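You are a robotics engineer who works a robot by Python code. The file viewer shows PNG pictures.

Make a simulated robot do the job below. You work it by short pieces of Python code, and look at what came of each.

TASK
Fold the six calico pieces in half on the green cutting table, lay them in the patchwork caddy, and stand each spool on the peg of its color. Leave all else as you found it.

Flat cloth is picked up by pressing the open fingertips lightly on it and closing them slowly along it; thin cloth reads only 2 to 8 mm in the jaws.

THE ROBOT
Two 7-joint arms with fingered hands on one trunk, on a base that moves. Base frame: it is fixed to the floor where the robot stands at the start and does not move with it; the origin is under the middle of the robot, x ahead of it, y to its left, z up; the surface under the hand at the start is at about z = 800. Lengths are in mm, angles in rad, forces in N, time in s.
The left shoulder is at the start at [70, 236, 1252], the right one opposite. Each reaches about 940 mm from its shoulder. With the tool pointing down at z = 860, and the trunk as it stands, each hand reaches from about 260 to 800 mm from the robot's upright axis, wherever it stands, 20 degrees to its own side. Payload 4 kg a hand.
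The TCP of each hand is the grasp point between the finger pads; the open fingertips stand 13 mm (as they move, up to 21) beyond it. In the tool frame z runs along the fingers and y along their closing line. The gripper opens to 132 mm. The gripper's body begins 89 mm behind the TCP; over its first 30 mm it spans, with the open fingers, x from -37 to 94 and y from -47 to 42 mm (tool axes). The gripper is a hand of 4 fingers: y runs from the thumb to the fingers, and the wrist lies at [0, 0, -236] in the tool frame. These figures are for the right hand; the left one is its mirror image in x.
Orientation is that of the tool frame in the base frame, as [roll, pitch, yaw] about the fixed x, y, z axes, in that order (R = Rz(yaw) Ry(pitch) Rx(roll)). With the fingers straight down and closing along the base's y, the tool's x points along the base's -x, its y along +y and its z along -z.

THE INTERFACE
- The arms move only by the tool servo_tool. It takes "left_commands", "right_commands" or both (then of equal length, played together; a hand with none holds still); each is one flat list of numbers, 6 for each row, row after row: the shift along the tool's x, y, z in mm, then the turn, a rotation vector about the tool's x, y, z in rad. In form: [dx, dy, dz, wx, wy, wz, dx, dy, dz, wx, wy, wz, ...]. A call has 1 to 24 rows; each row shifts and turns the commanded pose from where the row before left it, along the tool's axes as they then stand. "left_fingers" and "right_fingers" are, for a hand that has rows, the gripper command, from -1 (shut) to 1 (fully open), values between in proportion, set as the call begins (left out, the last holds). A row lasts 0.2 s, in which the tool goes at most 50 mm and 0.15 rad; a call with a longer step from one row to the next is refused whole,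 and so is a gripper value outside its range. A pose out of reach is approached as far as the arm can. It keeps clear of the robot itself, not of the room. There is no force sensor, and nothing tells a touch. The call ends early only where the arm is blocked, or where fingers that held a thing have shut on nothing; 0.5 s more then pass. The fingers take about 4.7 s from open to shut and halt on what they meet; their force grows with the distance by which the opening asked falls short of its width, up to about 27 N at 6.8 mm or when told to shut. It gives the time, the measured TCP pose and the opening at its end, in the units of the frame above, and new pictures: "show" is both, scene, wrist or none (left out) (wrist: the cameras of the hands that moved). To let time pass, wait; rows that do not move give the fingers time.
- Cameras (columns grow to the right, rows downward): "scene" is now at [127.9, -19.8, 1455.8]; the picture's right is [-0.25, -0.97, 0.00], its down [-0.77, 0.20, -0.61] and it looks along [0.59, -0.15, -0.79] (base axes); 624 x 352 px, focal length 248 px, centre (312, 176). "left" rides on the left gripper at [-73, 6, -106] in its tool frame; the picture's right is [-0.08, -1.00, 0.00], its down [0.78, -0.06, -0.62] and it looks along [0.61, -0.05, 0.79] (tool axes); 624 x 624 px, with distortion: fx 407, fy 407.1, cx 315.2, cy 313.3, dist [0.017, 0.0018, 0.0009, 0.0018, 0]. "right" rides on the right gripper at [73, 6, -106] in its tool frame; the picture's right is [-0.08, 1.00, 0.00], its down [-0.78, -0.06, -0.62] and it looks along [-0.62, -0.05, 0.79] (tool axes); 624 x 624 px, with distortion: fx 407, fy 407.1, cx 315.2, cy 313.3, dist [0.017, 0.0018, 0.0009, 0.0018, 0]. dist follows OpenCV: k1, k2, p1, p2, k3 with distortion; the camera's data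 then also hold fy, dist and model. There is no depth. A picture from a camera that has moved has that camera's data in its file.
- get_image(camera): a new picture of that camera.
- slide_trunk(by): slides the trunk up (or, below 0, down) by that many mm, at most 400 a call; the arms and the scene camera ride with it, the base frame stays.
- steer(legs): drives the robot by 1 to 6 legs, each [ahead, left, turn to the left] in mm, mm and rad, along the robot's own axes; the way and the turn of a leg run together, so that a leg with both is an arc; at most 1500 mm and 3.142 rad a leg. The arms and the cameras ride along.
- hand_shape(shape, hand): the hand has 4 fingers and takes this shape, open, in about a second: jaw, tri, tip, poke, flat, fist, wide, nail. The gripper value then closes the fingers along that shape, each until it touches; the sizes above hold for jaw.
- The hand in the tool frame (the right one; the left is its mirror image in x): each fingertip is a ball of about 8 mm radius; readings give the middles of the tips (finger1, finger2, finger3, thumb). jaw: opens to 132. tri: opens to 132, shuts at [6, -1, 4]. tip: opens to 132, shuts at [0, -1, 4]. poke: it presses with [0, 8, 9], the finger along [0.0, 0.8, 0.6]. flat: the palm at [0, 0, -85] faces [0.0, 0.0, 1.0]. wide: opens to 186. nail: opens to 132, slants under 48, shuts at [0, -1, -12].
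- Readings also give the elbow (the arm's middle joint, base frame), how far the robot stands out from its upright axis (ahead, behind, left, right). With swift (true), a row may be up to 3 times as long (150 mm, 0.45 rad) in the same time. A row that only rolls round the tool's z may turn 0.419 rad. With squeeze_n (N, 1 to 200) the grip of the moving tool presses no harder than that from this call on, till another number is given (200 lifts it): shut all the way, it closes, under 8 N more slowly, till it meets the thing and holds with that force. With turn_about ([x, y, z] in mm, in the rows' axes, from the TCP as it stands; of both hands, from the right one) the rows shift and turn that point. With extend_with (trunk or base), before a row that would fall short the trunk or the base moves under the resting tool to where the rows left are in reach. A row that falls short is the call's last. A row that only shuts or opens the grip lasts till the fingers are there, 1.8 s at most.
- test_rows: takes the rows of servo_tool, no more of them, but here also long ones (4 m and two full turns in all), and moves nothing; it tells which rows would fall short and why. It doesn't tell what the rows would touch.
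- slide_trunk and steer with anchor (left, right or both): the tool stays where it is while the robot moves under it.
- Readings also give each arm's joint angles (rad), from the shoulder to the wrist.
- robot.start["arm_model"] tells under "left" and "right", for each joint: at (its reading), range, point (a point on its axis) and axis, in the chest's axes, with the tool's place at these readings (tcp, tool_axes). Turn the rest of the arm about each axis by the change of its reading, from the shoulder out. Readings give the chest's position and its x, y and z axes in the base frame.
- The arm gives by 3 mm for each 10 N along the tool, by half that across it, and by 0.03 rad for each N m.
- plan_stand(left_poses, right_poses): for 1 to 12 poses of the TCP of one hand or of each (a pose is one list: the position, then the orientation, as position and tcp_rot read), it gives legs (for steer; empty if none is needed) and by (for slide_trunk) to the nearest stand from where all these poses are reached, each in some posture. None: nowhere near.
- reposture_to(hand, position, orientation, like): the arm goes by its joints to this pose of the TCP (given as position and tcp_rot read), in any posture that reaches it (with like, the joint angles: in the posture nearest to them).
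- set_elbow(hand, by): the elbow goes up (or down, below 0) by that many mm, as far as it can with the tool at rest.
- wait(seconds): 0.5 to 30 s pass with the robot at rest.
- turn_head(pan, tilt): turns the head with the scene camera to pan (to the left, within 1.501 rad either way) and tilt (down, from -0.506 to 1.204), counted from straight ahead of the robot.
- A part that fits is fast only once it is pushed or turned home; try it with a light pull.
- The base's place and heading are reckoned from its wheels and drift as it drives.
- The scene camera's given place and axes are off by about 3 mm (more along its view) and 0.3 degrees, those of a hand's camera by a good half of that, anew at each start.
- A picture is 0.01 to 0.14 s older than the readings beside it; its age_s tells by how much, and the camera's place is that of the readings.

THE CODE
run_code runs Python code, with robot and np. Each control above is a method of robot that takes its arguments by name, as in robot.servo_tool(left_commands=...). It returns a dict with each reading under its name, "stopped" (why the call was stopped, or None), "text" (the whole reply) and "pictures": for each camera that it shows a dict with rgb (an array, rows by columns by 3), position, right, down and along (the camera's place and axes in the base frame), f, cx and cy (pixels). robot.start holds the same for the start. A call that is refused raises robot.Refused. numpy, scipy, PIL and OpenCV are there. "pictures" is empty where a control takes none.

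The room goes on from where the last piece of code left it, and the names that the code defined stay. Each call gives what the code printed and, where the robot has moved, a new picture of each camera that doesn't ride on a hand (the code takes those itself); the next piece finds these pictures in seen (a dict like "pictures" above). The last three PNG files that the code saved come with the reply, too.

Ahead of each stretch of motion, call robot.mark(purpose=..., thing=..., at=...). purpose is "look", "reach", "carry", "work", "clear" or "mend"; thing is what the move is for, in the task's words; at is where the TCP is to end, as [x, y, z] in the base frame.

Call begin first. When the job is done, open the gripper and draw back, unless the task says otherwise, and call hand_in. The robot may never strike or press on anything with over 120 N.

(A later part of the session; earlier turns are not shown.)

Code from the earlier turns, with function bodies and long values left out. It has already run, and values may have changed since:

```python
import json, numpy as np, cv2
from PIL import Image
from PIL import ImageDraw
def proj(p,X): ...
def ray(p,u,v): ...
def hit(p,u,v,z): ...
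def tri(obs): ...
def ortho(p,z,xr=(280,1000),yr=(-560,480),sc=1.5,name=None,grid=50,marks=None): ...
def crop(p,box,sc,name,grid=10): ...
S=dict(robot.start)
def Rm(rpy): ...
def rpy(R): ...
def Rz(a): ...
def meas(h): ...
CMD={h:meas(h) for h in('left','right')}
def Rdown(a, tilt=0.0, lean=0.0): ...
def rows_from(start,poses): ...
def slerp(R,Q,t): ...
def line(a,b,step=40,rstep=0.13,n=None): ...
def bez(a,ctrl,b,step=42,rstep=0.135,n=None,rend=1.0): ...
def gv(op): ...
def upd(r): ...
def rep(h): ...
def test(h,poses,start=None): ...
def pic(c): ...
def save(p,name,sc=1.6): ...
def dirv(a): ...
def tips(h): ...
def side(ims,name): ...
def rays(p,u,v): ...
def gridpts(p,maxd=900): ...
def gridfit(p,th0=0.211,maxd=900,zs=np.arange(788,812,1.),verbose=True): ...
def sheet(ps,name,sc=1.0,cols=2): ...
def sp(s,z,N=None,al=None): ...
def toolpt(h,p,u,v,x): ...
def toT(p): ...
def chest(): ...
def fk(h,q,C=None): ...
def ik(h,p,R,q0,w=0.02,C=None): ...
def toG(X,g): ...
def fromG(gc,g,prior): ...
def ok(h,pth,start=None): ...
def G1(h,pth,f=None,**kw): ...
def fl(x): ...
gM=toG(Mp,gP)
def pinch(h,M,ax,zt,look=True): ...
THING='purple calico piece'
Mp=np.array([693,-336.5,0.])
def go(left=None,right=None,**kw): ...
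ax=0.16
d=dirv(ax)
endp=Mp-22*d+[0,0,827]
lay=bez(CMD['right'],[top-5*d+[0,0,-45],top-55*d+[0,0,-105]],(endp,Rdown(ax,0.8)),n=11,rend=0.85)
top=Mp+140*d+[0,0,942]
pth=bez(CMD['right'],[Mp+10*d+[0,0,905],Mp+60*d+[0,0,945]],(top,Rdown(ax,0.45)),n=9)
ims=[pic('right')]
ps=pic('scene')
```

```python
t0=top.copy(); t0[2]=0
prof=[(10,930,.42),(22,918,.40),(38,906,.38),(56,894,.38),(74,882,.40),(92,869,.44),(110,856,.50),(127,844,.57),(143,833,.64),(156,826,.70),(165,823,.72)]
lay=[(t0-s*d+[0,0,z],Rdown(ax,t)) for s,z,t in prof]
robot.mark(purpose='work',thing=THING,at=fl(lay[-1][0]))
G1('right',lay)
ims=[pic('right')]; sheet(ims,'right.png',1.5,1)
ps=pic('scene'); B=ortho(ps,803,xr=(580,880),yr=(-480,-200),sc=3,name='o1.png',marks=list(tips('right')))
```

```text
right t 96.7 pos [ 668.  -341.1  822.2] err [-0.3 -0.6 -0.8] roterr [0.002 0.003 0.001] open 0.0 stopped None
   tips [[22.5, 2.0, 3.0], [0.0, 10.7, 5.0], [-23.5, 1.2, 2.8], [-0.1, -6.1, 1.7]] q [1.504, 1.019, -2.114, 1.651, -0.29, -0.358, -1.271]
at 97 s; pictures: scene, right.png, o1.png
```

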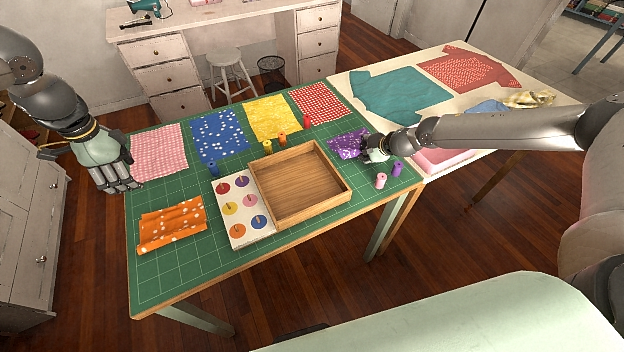

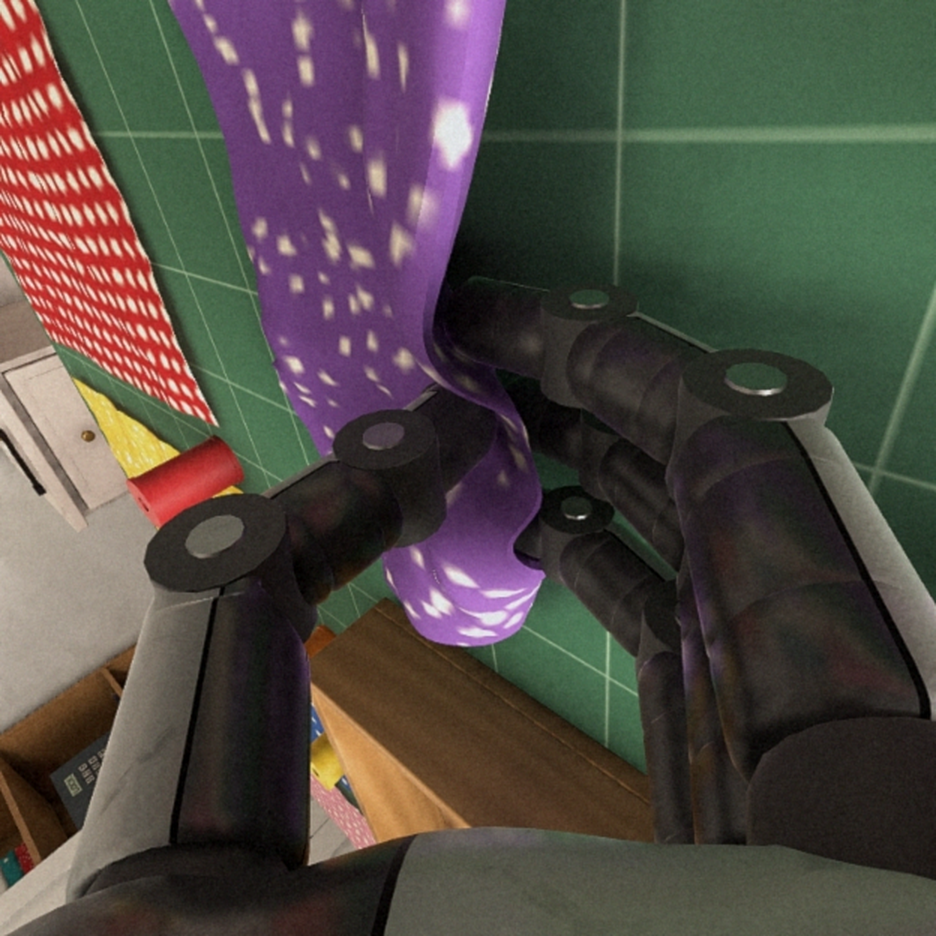

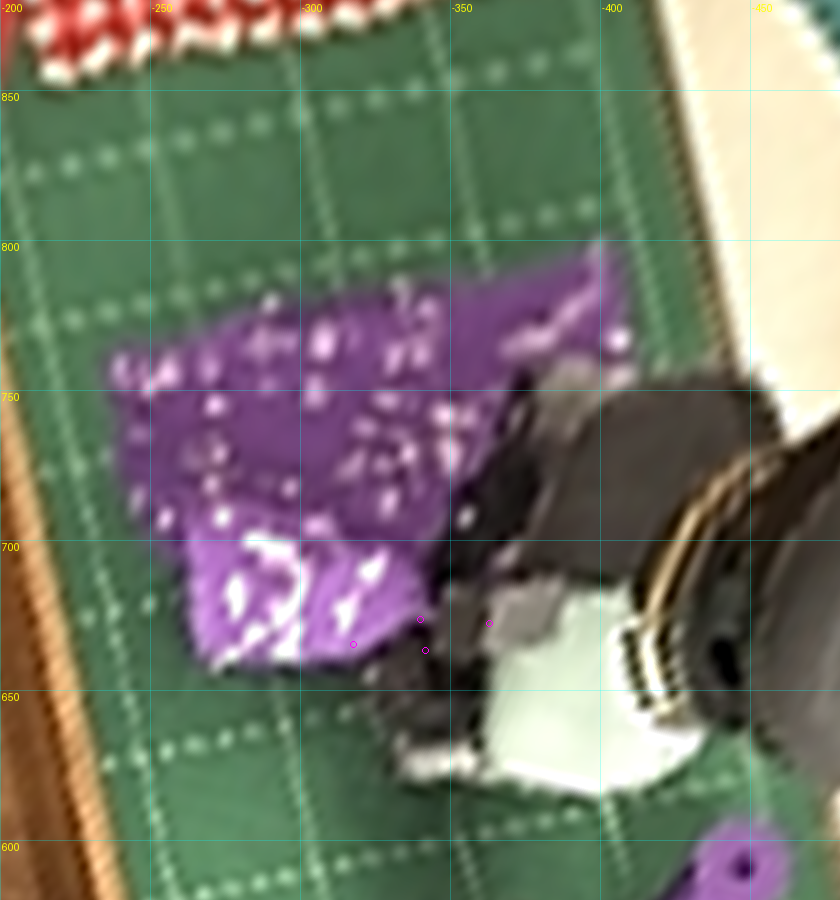

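```python
e0=CMD['right'][0].copy(); R=CMD['right'][1]
robot.mark(purpose='clear',thing=THING,at=fl(e0-30*d+[0,0,130]))
pth=[(e0+[0,0,4],R),(e0-2*d+[0,0,7],R),(e0-12*d+[0,0,8],R),(e0-26*d+[0,0,11],R),(e0-38*d+[0,0,20],R),(e0-42*d+[0,0,45],Rdown(ax,0.62)),(e0-38*d+[0,0,80],Rdown(ax,0.5)),(e0-30*d+[0,0,115],Rdown(ax,0.38)),(e0-25*d+[0,0,135],Rdown(ax,0.26))]
G1('right',pth,28)
pr=pic('right'); ps=pic('scene')
A=ortho(pr,803,xr=(580,880),yr=(-480,-200),sc=3);B=ortho(ps,803,xr=(580,880),yr=(-480,-200),sc=3); side([A,B],'o1.png'); save(pr,'right.png')
```

```text
right t 98.9 pos [ 644.2 -343.4  957.6] err [ 0.6  1.1 -0.4] roterr [-0.003  0.003  0.003] open 28.8 stopped None
   tips [[22.7, 22.8, 5.2], [0.0, 21.9, 6.7], [-23.1, 21.9, 5.0], [0.7, -23.4, 3.5]] q [1.864, 0.864, -2.005, 1.52, -1.14, 0.075, -1.066]
at 99 s; pictures: scene, o1.png, right.png
```

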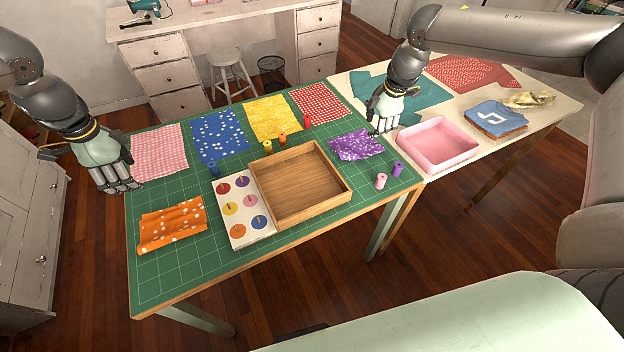

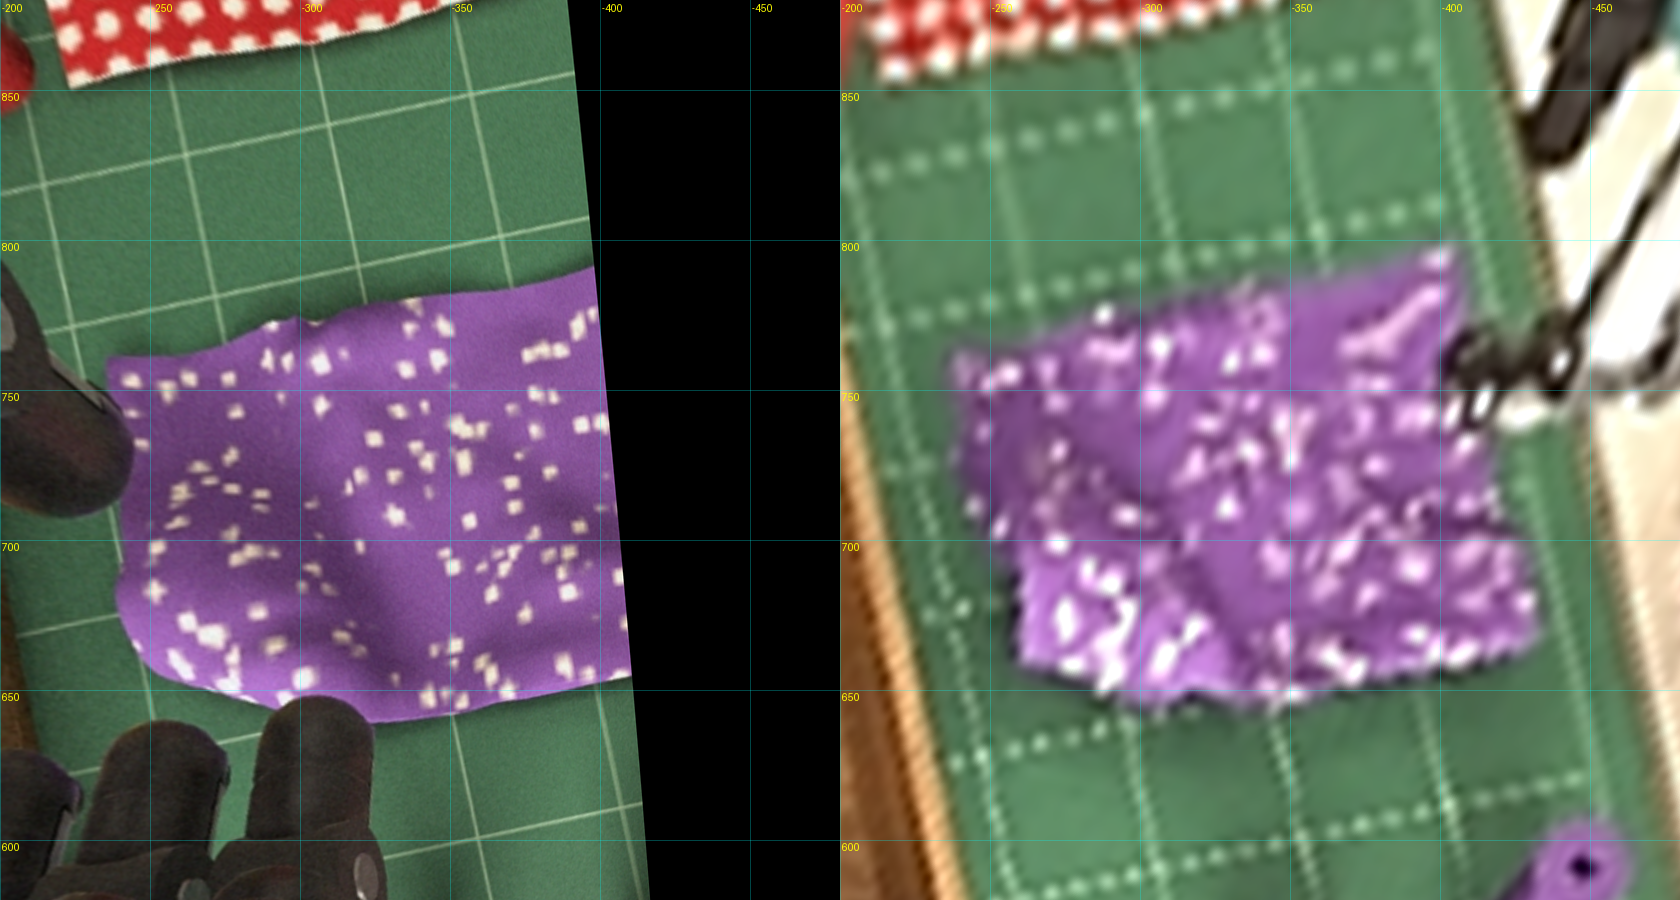

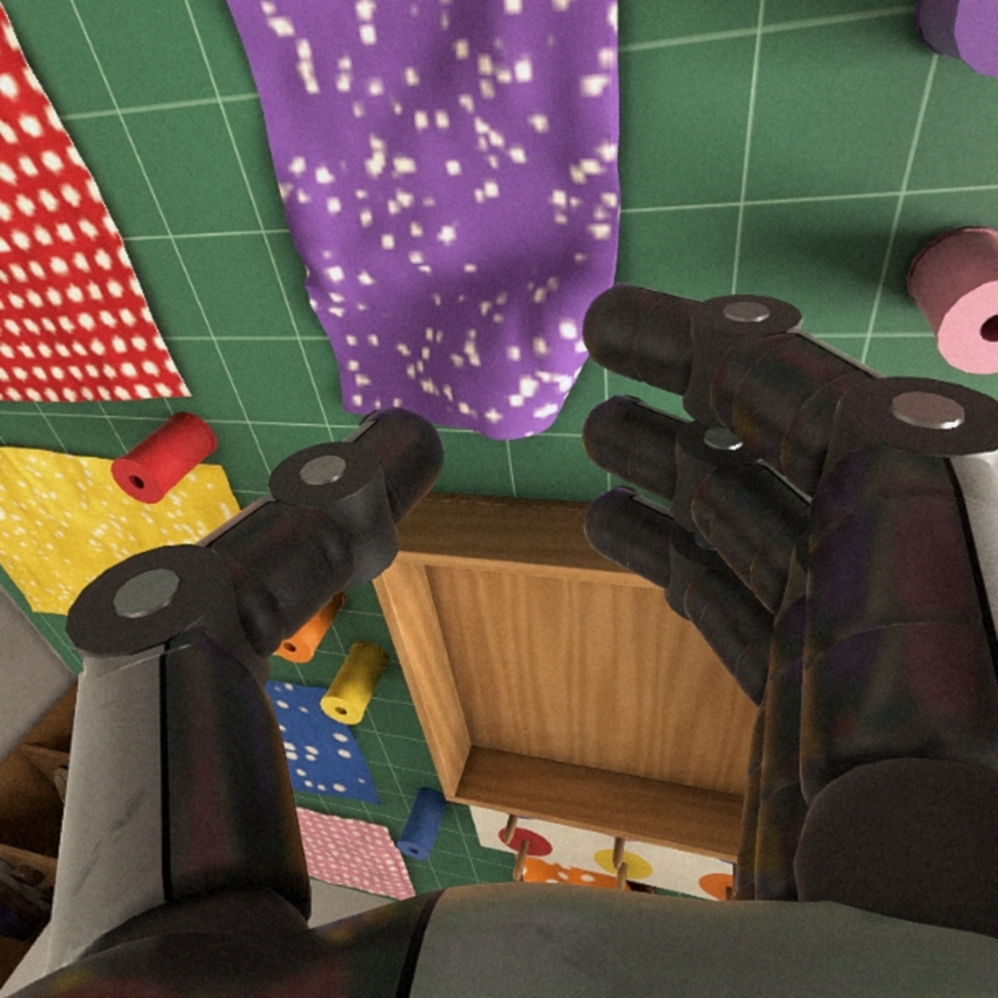

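```python
robot.mark(purpose='reach',thing='far calico pieces',at=[805.,360.,980.])
r=robot.steer(legs=[[282,-123,0.218]]); upd(r); print(r['text'])
r=robot.turn_head(pan=0.0,tilt=0.95); upd(r)
for h in CMD: CMD[h]=meas(h)
ps=pic('scene'); save(ps,'scene.png',3)
GS=gridfit(ps,maxd=1100); 
ortho(ps,GS[0]+3,xr=(300,1200),yr=(-520,520),sc=1.5,name='o2.png')
```

```text
time: 101.9
left_position: [801.3, 368.0, 980.0]
left_tcp_rot: [-3.039, 0.002, -1.244]
left_opening: 63.2
left_shape: jaw
left_fingertips: [[-23.2, 40.4, 4.9], [-0.3, 40.0, 5.7], [23.3, 41.1, 5.9], [0.2, -41.4, 4.5]]
left_joint angles: [1.974, 0.794, -2.082, 1.571, -1.283, 0.197, -0.721]
left_elbow: [496.1, 434.9, 1342.0]
right_position: [997.2, -278.2, 957.3]
right_tcp_rot: [-2.883, -0.002, -1.18]
right_opening: 28.8
right_shape: jaw
right_fingertips: [[22.7, 22.8, 5.2], [0.0, 21.9, 6.7], [-23.1, 21.9, 5.0], [0.7, -23.4, 3.5]]
right_joint angles: [1.862, 0.864, -2.005, 1.522, -1.138, 0.072, -1.066]
right_elbow: [703.1, -486.8, 1312.1]
trunk travel left (down, up): [-733.0, 207.0]
robot x, y, heading: [292.9, -91.2, 0.228]
stands out: [700.0, 290.0, 540.0, 560.0]
chest position: [296.8, -88.5, 1253.2]
chest axes: [[0.9738, 0.2272, -0.0043], [-0.2272, 0.9738, 0.0002], [0.0042, 0.0007, 1.0]]
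head pan, tilt: [-0.251, 0.911]
n 2762 z,th,u0,v0 [796.065   0.227  11.831  20.267] med res 0.93
at 103 s; pictures: scene, scene.png, o2.png
```

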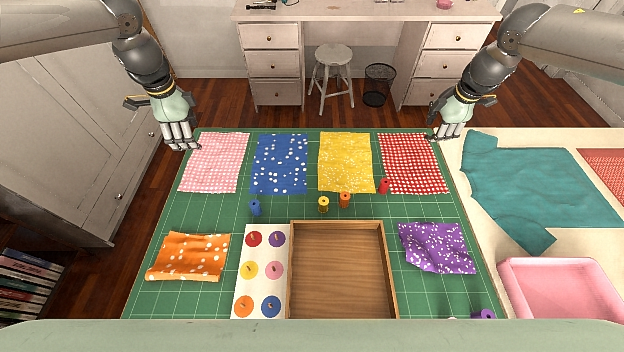

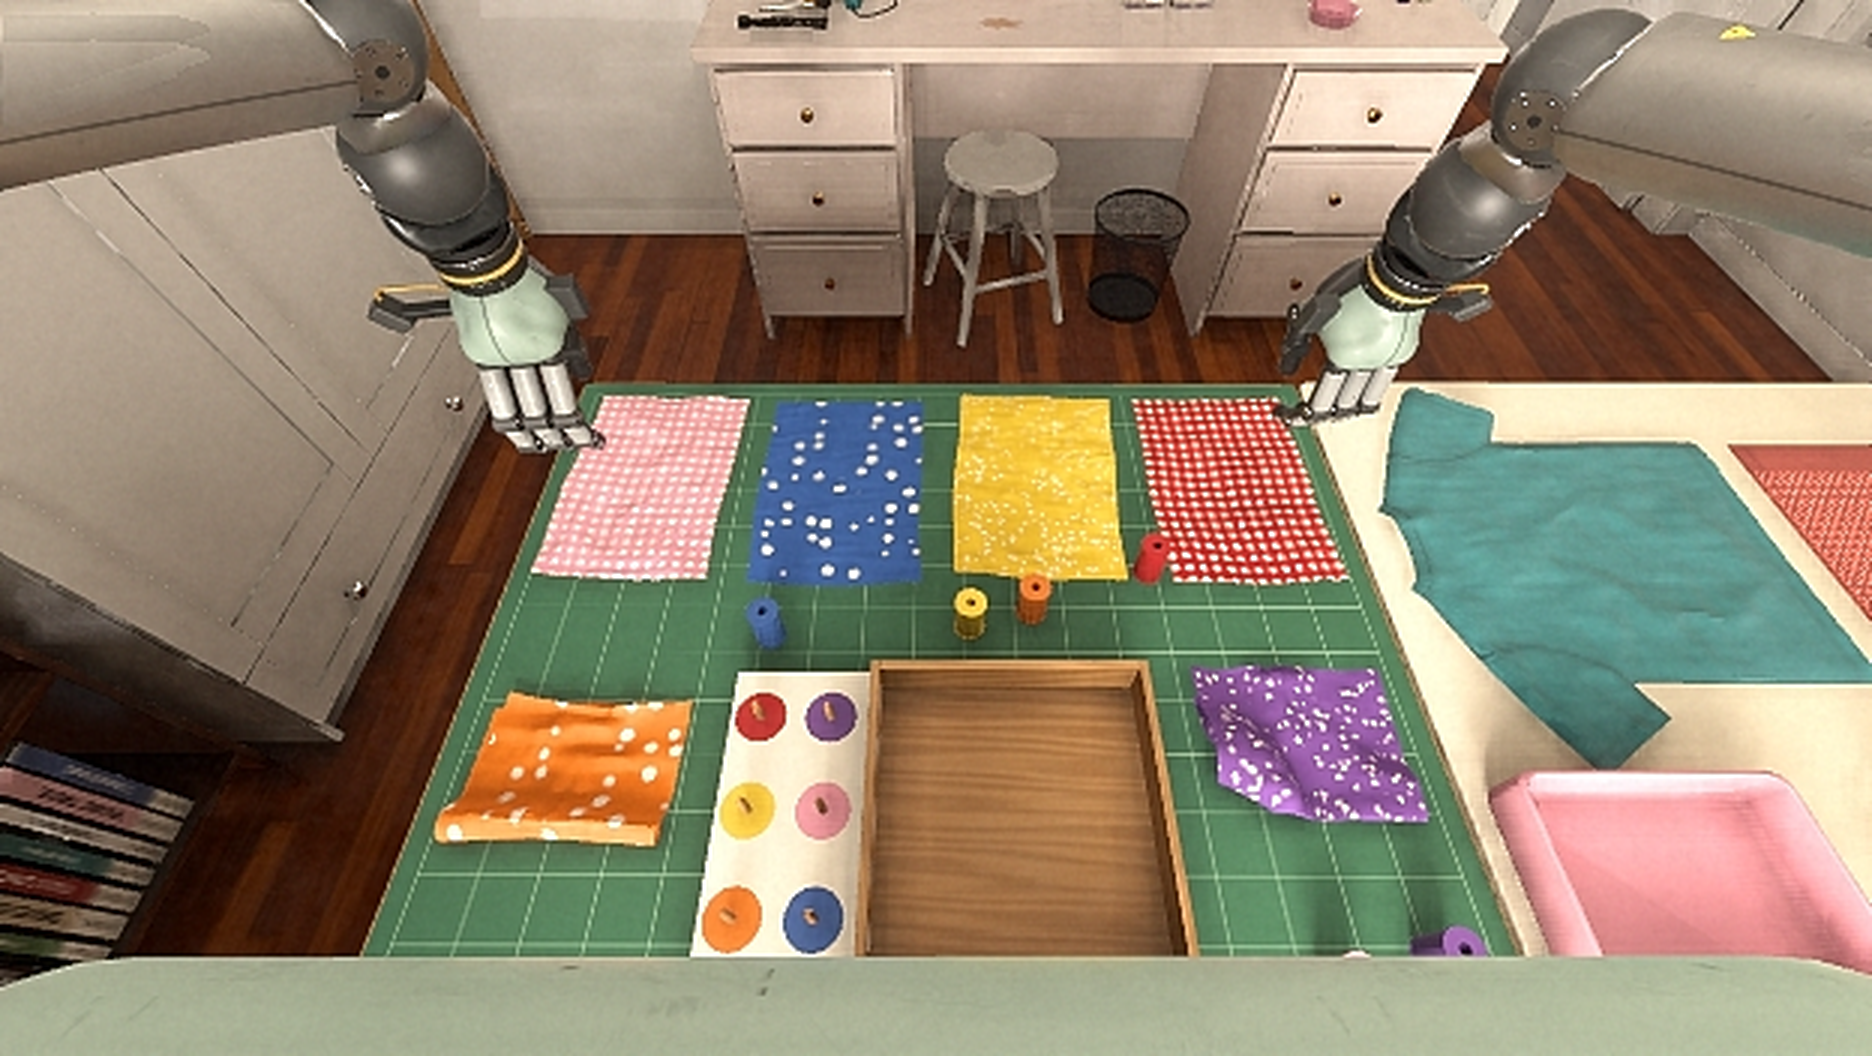

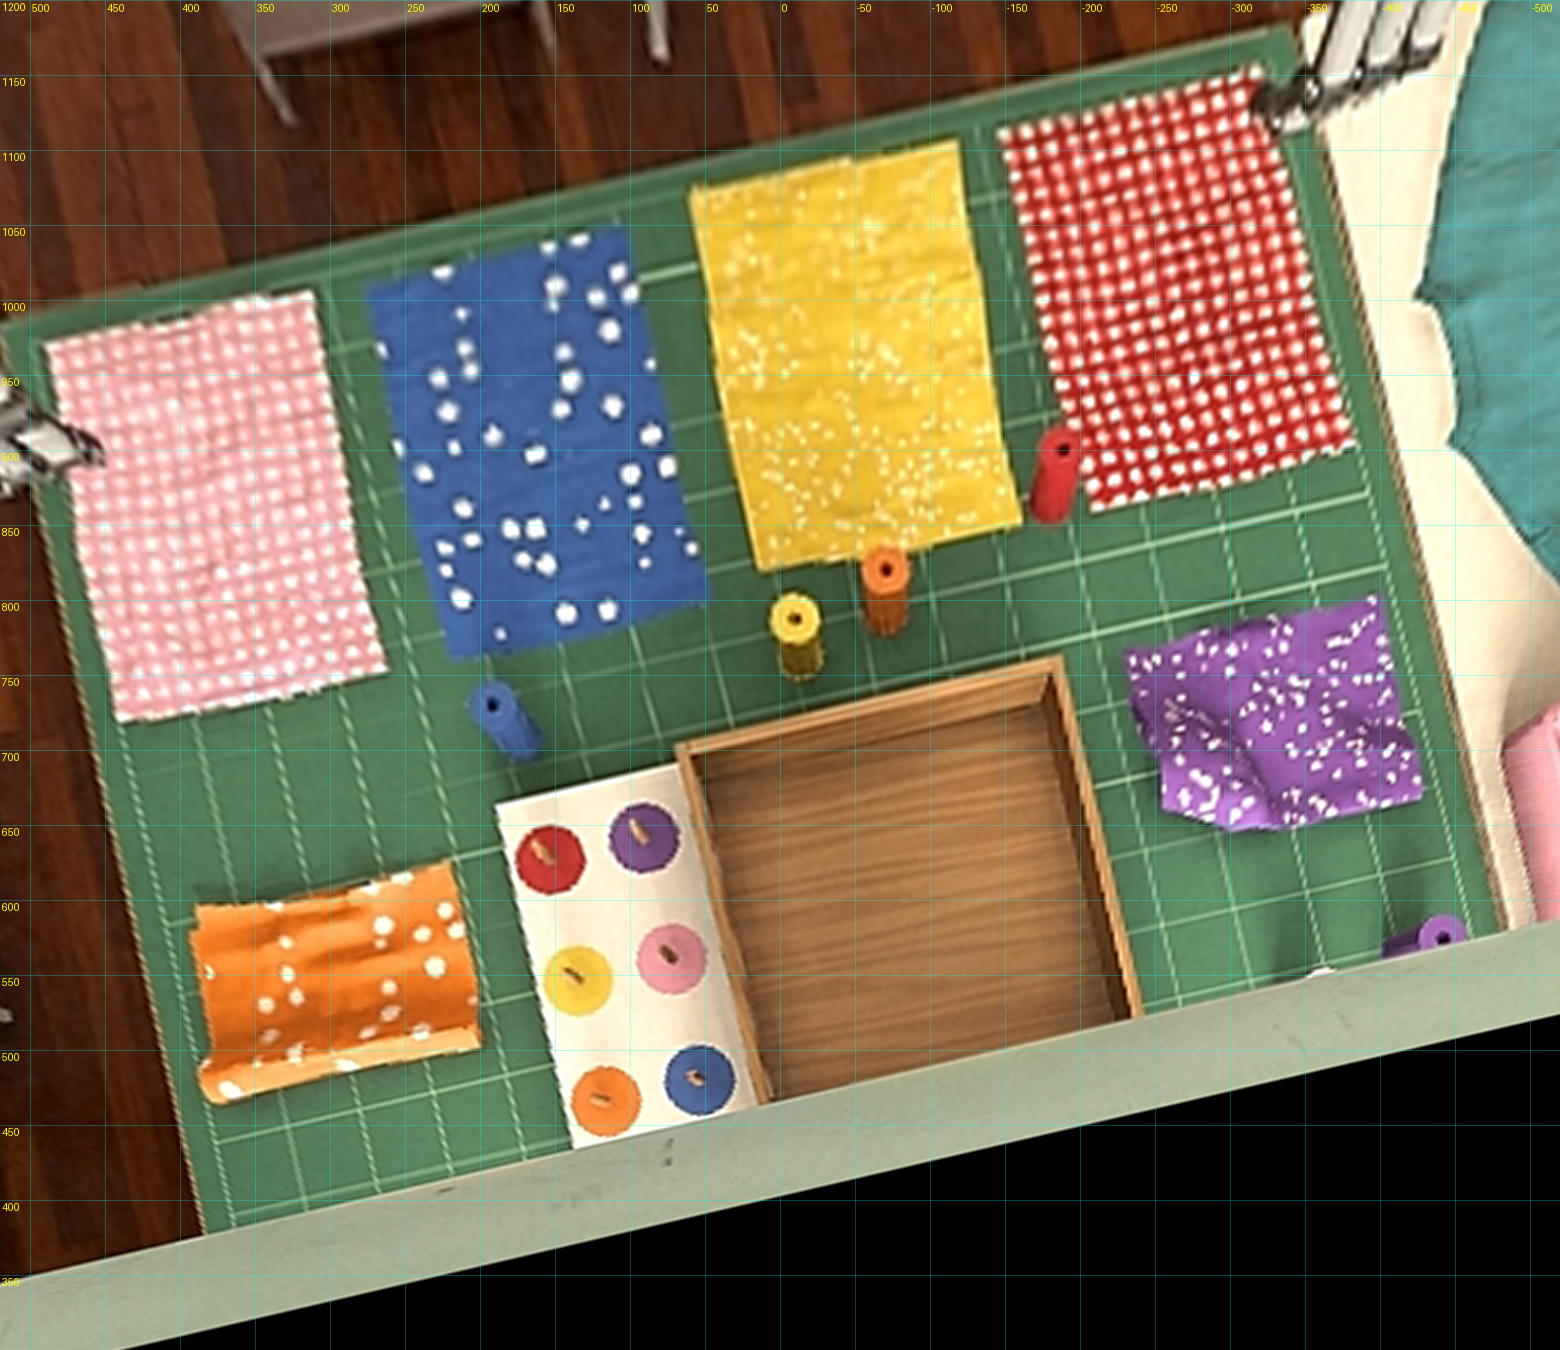

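```python
PS1=ps
CL={'pink':((862,375.6),0.19),'blue':((904,161.8),0.233),'yellow':((963,-51.6),0.17),'red':((1007.5,-264.3),0.245)}
def gortho(p,g,dz,ur,vr,sc=3,grid=50,marks=(),name=None):
    W=int((vr[1]-vr[0])*sc);H=int((ur[1]-ur[0])*sc)
    V,U=np.meshgrid(vr[1]-(np.arange(W)+.5)/sc+g[3],ur[1]-(np.arange(H)+.5)/sc+g[2]); th=g[1]
    X=np.stack([U*np.cos(th)-V*np.sin(th),U*np.sin(th)+V*np.cos(th),np.full_like(U,g[0]+dz)],-1)
    uv=proj(p,X)-.5
    im=Image.fromarray(cv2.remap(p['rgb'],uv[...,0].astype(np.float32),uv[...,1].astype(np.float32),cv2.INTER_CUBIC)); d=ImageDraw.Draw(im,'RGBA')
    if grid:
        for u in range(int(np.ceil(ur[0]/grid)*grid),int(ur[1])+1,grid):
            r=(ur[1]-u)*sc; d.line([0,r,W,r],fill=(0,255,255,60)); d.text((2,r+1),str(u),fill=(255,255,0,255))
        for v in range(int(np.ceil(vr[0]/grid)*grid),int(vr[1])+1,grid):
            c=(vr[1]-v)*sc; d.line([c,0,c,H],fill=(0,255,255,60)); d.text((c+2,2),str(v),fill=(255,255,0,255))
    for m in marks:
        c=(vr[1]-m[1])*sc;r=(ur[1]-m[0])*sc; d.ellipse([c-4,r-4,c+4,r+4],outline=(255,0,255,255),width=2)
    if name: im.save(name)
    return im
def gfix(g,X,gs):
    # shift g's origin by whole cells so that it agrees with gs at the point X
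    dl=np.round((toG(X,g)-toG(X,gs))/50)*50; g=g.copy(); g[2:]+=dl; return g
def XofG(gc,g,z=0.):
    return (gc[0]+g[2])*dirv(g[1])+(gc[1]+g[3])*dirv(g[1]+np.pi/2)+[0,0,z]
def hfit(h,maxd=420):
    p=pic(h); g=gfix(gridfit(p,th0=GS[1],maxd=maxd,zs=np.arange(792,803,1.)),meas(h)[0],GS); return p,g
def approach(h,name,off=-6,ctrl=None):
    global THING,Mp,ax,d,gM,gH
    THING=name+' calico piece'; c,ax=CL[name]; d=dirv(ax); Mp=np.array([c[0],c[1],0.])+off*d; gM=toG(Mp,GS)
    robot.mark(purpose='reach',thing=THING,at=fl(Mp+[0,0,810]))
    pth=bez(CMD[h],ctrl or [Mp+[0,0,max(CMD[h][0][2],900)]],(Mp+[0,0,855],Rdown(ax,-0.008)),step=30)
    if abs(S[h+'_opening']-64)>10 and len(pth)<7: pth=bez(CMD[h],ctrl or [Mp+[0,0,max(CMD[h][0][2],900)]],(Mp+[0,0,855],Rdown(ax,-0.008)),n=7)
    G1(h,pth,64,squeeze_n=20)
    p,gH=hfit(h); M2=XofG(gM,gH); print('corr',M2-Mp,'dth',gH[1]-GS[1])
    ur=(gM[0]-150,gM[0]+160); vr=(gM[1]-125,gM[1]+125)
    side([gortho(p,gH,3,ur,vr,3,marks=[gM]),gortho(PS1,GS,3,ur,vr,3,marks=[gM])],'o1.png')
    Mp=M2
approach('left','pink')
```

```text
left t 104.9 pos [856.  374.6 854.7] err [-0.1  0.1 -0.3] roterr [ 0.005  0.001 -0.001] open 63.2 stopped None
   tips [[-23.2, 40.4, 4.9], [-0.3, 40.0, 5.7], [23.3, 41.1, 5.9], [0.2, -41.4, 4.5]] q [1.676, 0.504, -2.169, 1.033, -1.136, 0.347, -1.031]
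n 1279 z,th,u0,v0 [796.1     0.235  10.914  20.086] med res 0.46
corr [-4.217  7.217  0.   ] dth 0.008903008193517525
at 105 s; pictures: scene, o1.png
```

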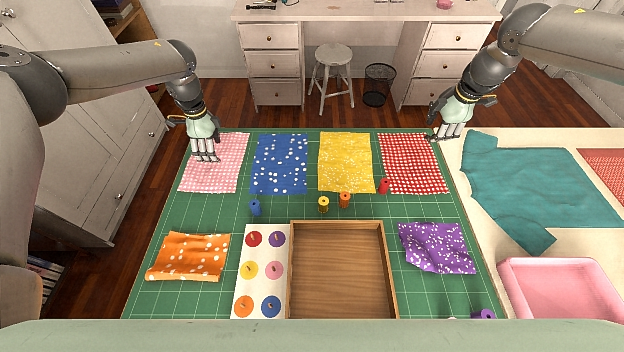

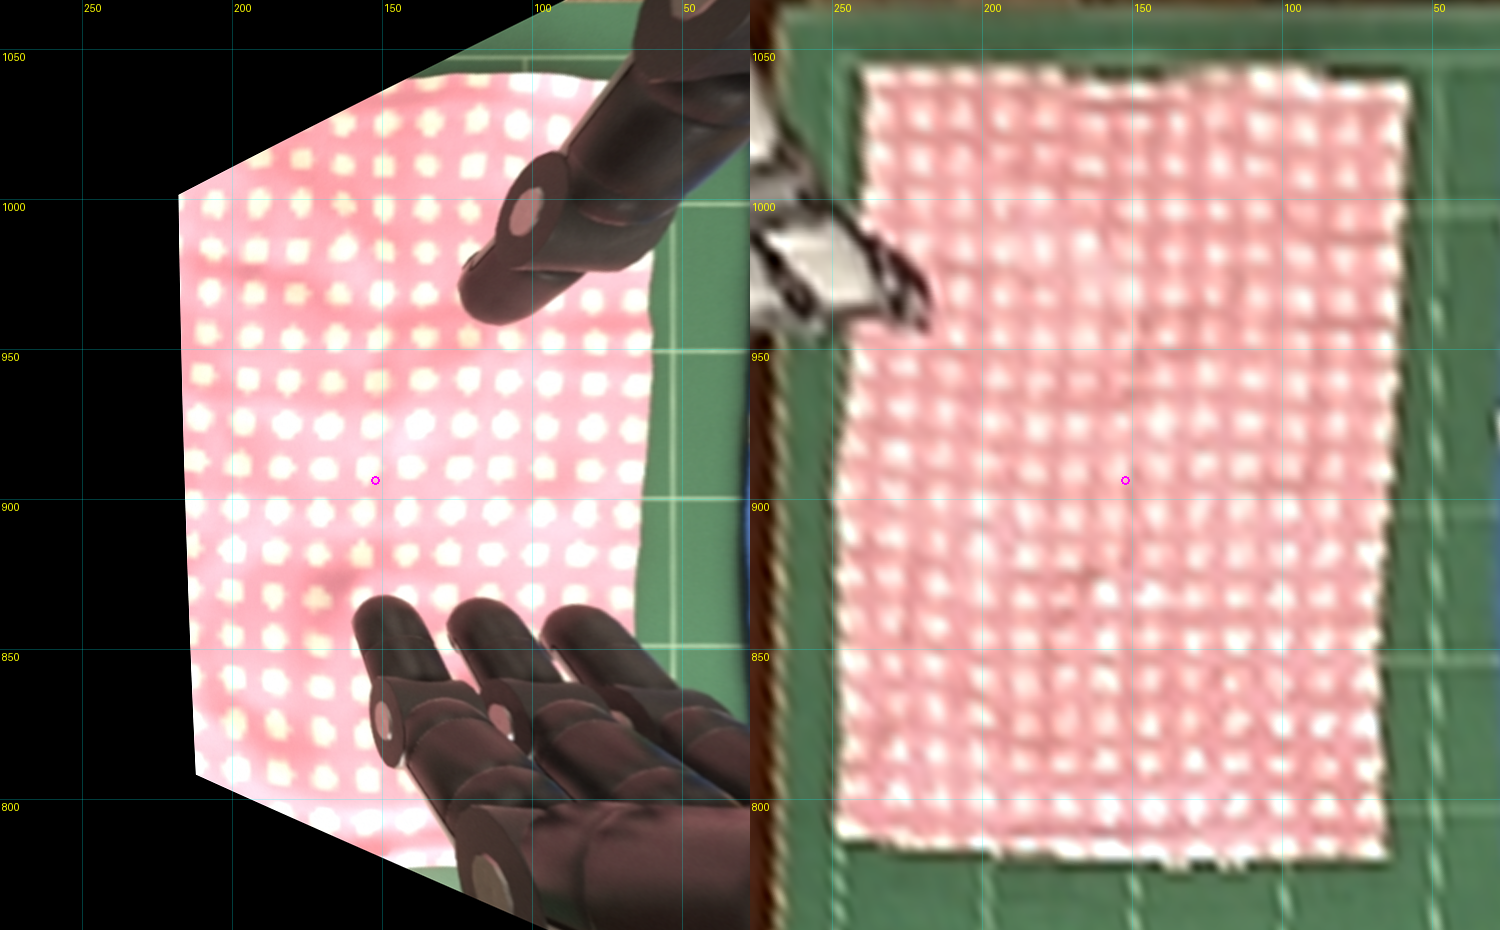

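```python
def pinch(h,M,ax,zt,sq=8,press=3.2):
    R=Rdown(ax,-0.008); M=np.array([M[0],M[1],0.]); zc=zt+16.2
    z0=CMD[h][0][2]
    G1(h,[(M+[0,0,z],R) for z in ((z0+zc)/2,zc+8,zc+1,zc-press)])
    ims=[pic(h)]
    robot.mark(purpose='work',thing=THING,at=fl(M+[0,0,zc]))
    r=go(**{h:[(M+[0,0,zc-press],R)],h[0]+'f':18},squeeze_n=20); ims.append(pic(h))
    if r['stopped'] and S[h+'_opening']>26:
        go(**{h:[(M+[0,0,zc-press],R)]*3,h[0]+'f':18},squeeze_n=20)
    go(**{h:[(M+[0,0,zc+z],R) for z in (-2.5,-1.5,-0.5,0,0.3)],h[0]+'f':0},squeeze_n=sq); ims.append(pic(h))
    sheet(ims,h+'.png',0.95,3)
    return ims
ax+=0.009; d=dirv(ax); Mp=Mp-2*d
ims=pinch('left',Mp,ax,gH[0])
```

```text
left t 106.2 pos [850.8 381.  811.9] err [ 0.9 -0.3  2.8] roterr [-0.005  0.004 -0.   ] open 63.2 stopped None
   tips [[-23.2, 40.4, 4.9], [-0.3, 38.9, 4.4], [23.6, 39.5, 4.9], [0.2, -41.4, 4.5]] q [1.588, 0.49, -2.176, 0.963, -1.075, 0.349, -1.049]
left t 107.9 pos [850.3 381.5 809.3] err [0.4 0.2 0.2] roterr [-0.001  0.002 -0.001] open 17.5 stopped None
   tips [[-22.8, 7.2, 2.0], [0.4, 13.2, 2.3], [23.1, 15.7, 2.8], [-0.1, -3.0, -3.2]] q [1.585, 0.492, -2.176, 0.967, -1.072, 0.34, -1.045]
left t 109.4 pos [850.4 380.8 812. ] err [ 0.5 -0.5 -0.6] roterr [-0.002 -0.002 -0.002] open 6.2 stopped None
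   tips [[-23.3, 3.5, 2.6], [-0.2, 8.4, 4.2], [23.2, 13.7, 3.8], [0.5, -5.2, 0.1]] q [1.592, 0.499, -2.171, 0.983, -1.073, 0.335, -1.04]
at 109 s; pictures: scene, left.png
```

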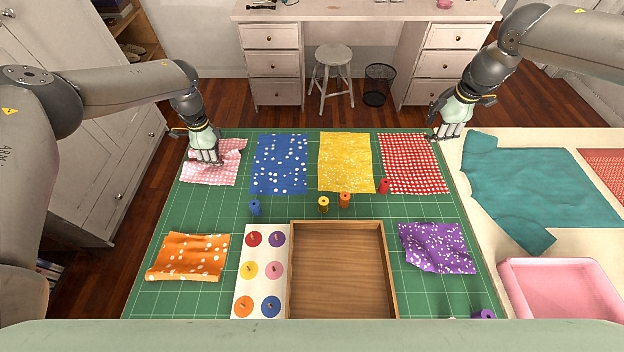

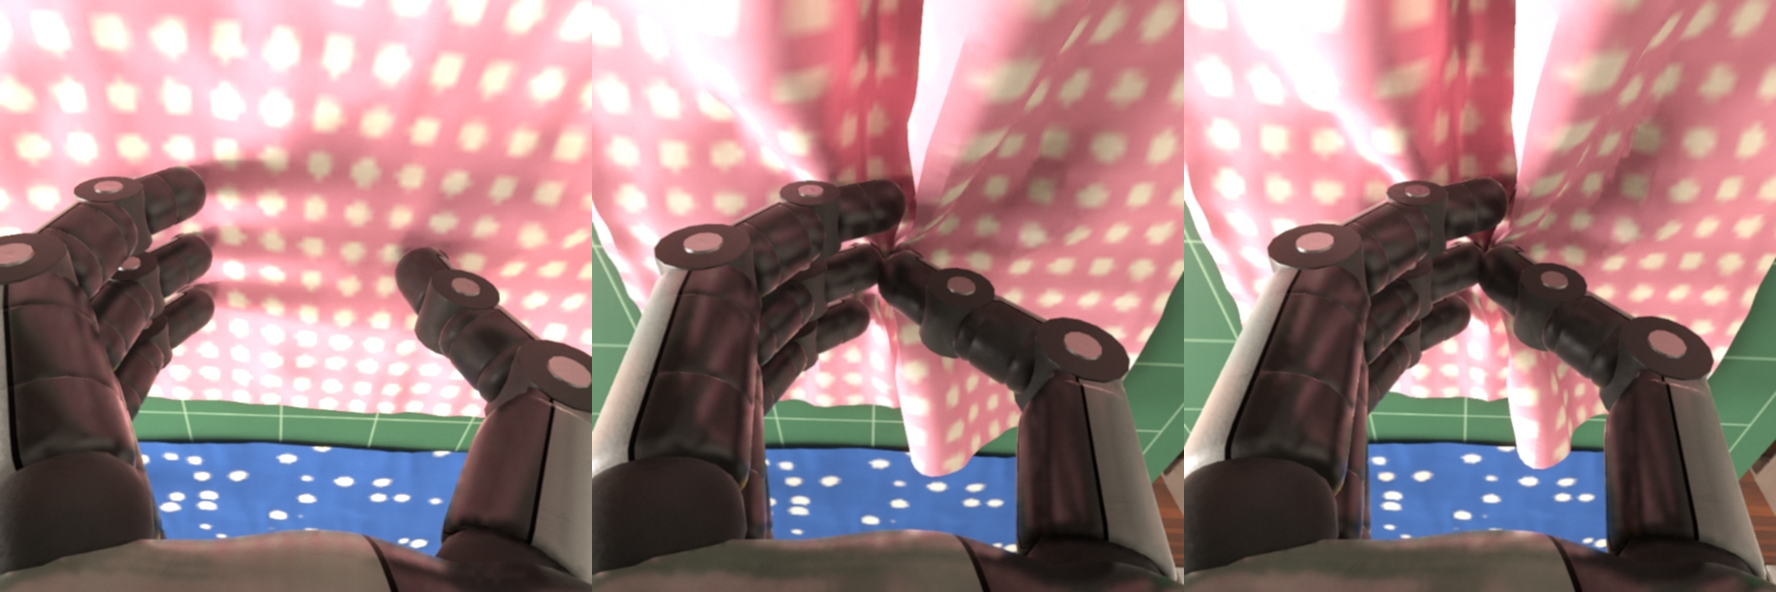

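```python
p=pic('left'); q=dict(p); q['rgb']=(255*(p['rgb']/255.)**1.8).astype(np.uint8); save(q,'left.png',2)
ps=pic('scene'); crop(ps,(165,110,265,200),9,'scene.png')
```

```text
at 110 s; pictures: left.png, scene.png
```

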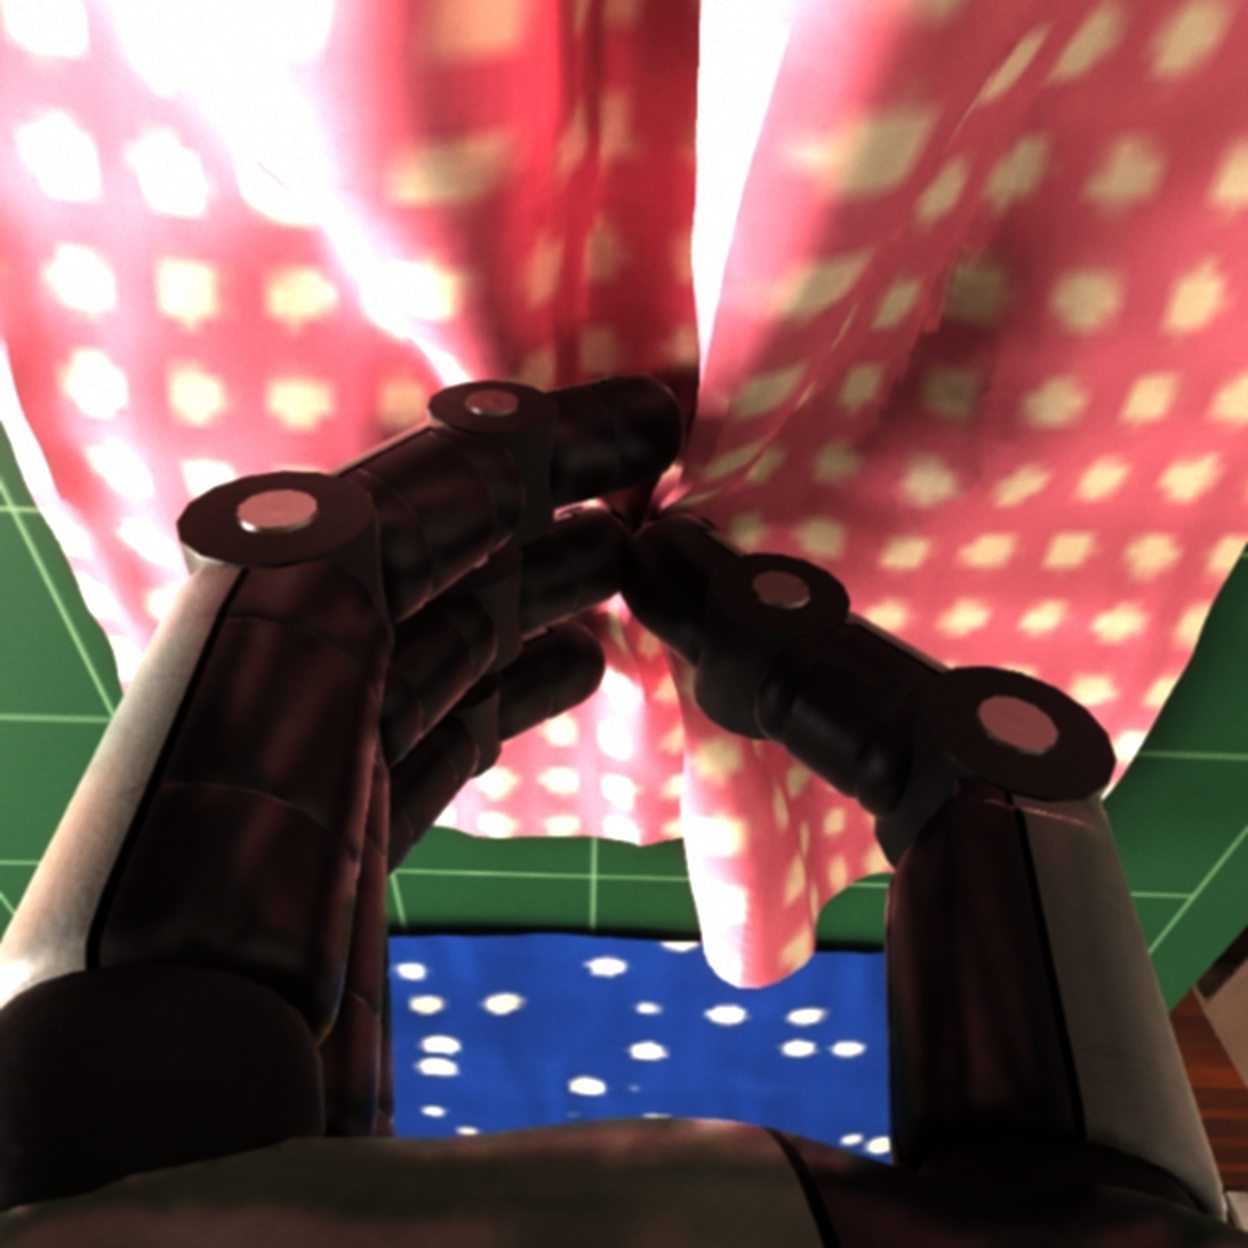

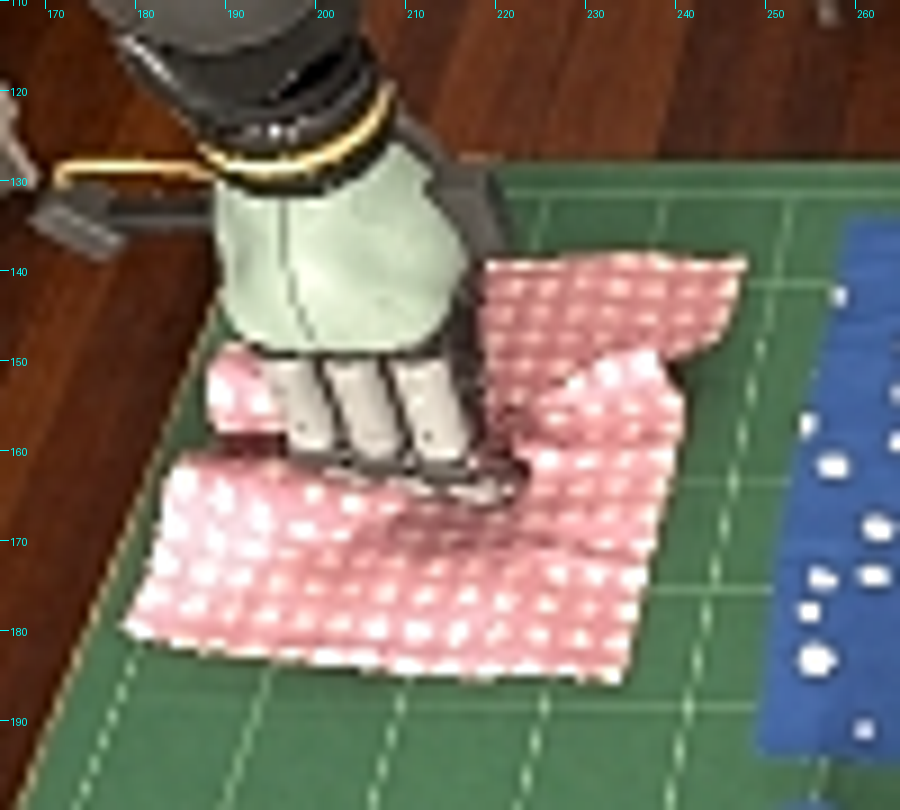

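```python
R=Rdown(ax,-0.008); zc=gH[0]+16.2
robot.mark(purpose='mend',thing=THING,at=fl(Mp+[0,0,zc-3]))
go(left=[(Mp+[0,0,zc-3],R)]*5,lf=80,squeeze_n=20)
ims=[pic('left')]
def gam(p): q=dict(p); q['rgb']=(255*(p['rgb']/255.)**1.8).astype(np.uint8); return q
sheet([gam(i) for i in ims],'left.png',1.5,1)
ps=pic('scene'); crop(ps,(165,110,265,200),9,'scene.png')
```

```text
left t 111.1 pos [850.1 381.1 811.6] err [ 0.2 -0.2  2.3] roterr [-0.002  0.    -0.   ] open 84.0 stopped None
   tips [[-23.9, 48.4, 4.8], [-0.2, 48.8, 5.2], [22.8, 46.6, 5.3], [0.4, -40.6, 3.4]] q [1.59, 0.497, -2.173, 0.976, -1.073, 0.337, -1.044]
at 112 s; pictures: scene, left.png, scene.png
```

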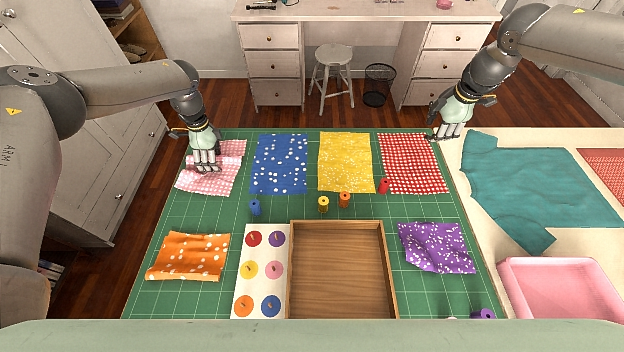

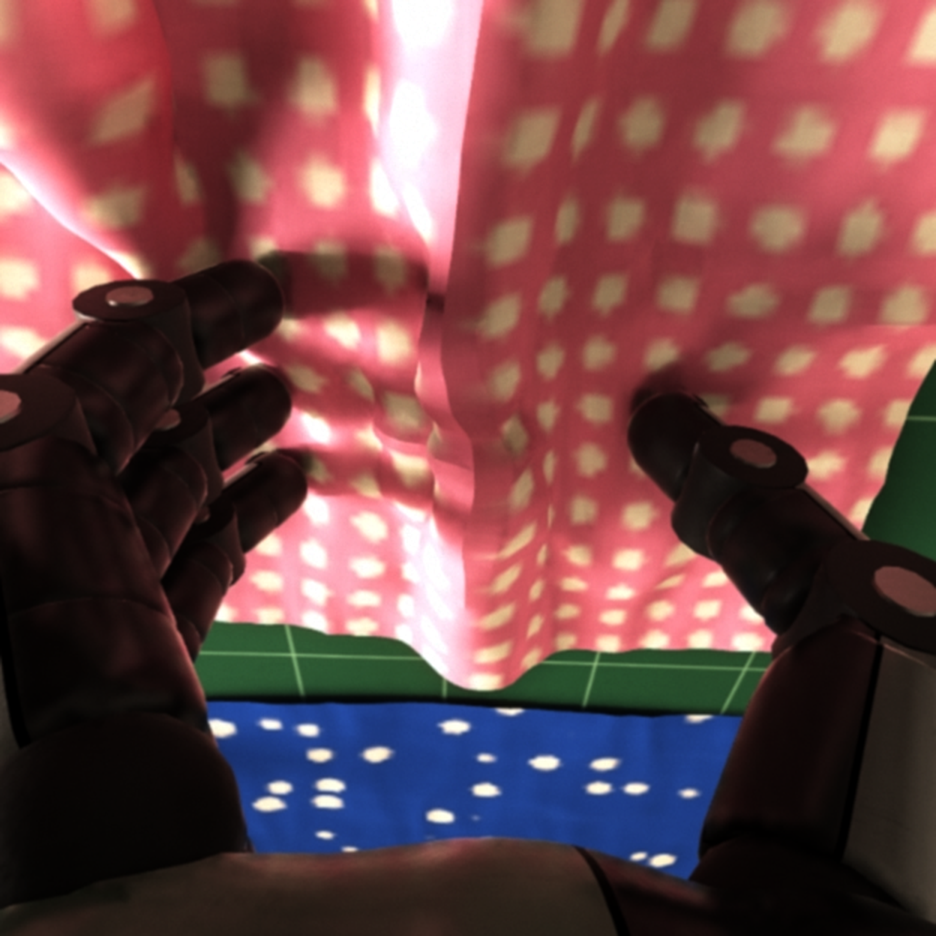

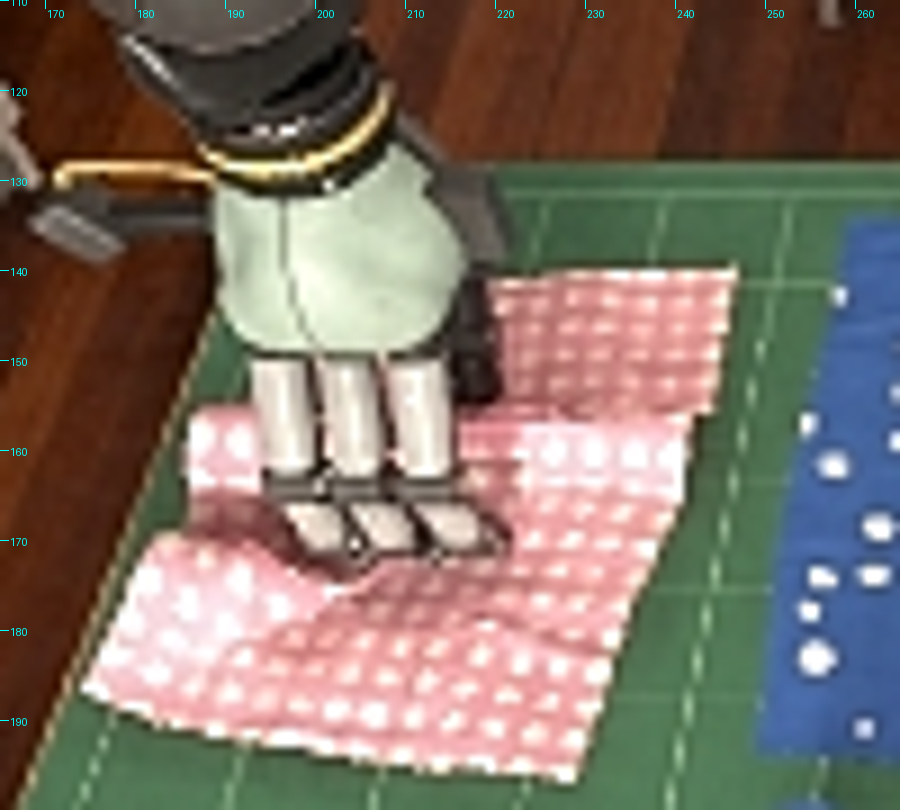

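```python
p=pic('left'); tg=[toG(t,gH) for t in tips('left')]; print(tg)
ur=(760,1050); vr=(40,270)
side([gortho(gam(p),gH,4,ur,vr,3.6,marks=tg,grid=20),gortho(gam(ps),GS,4,ur,vr,3.6,marks=tg,grid=20)],'o1.png')
```

```text
[array([857.093, 177.881]), array([855.823, 154.211]), array([857.178, 131.145]), array([945.153, 150.341])]
at 112 s; pictures: o1.png
```

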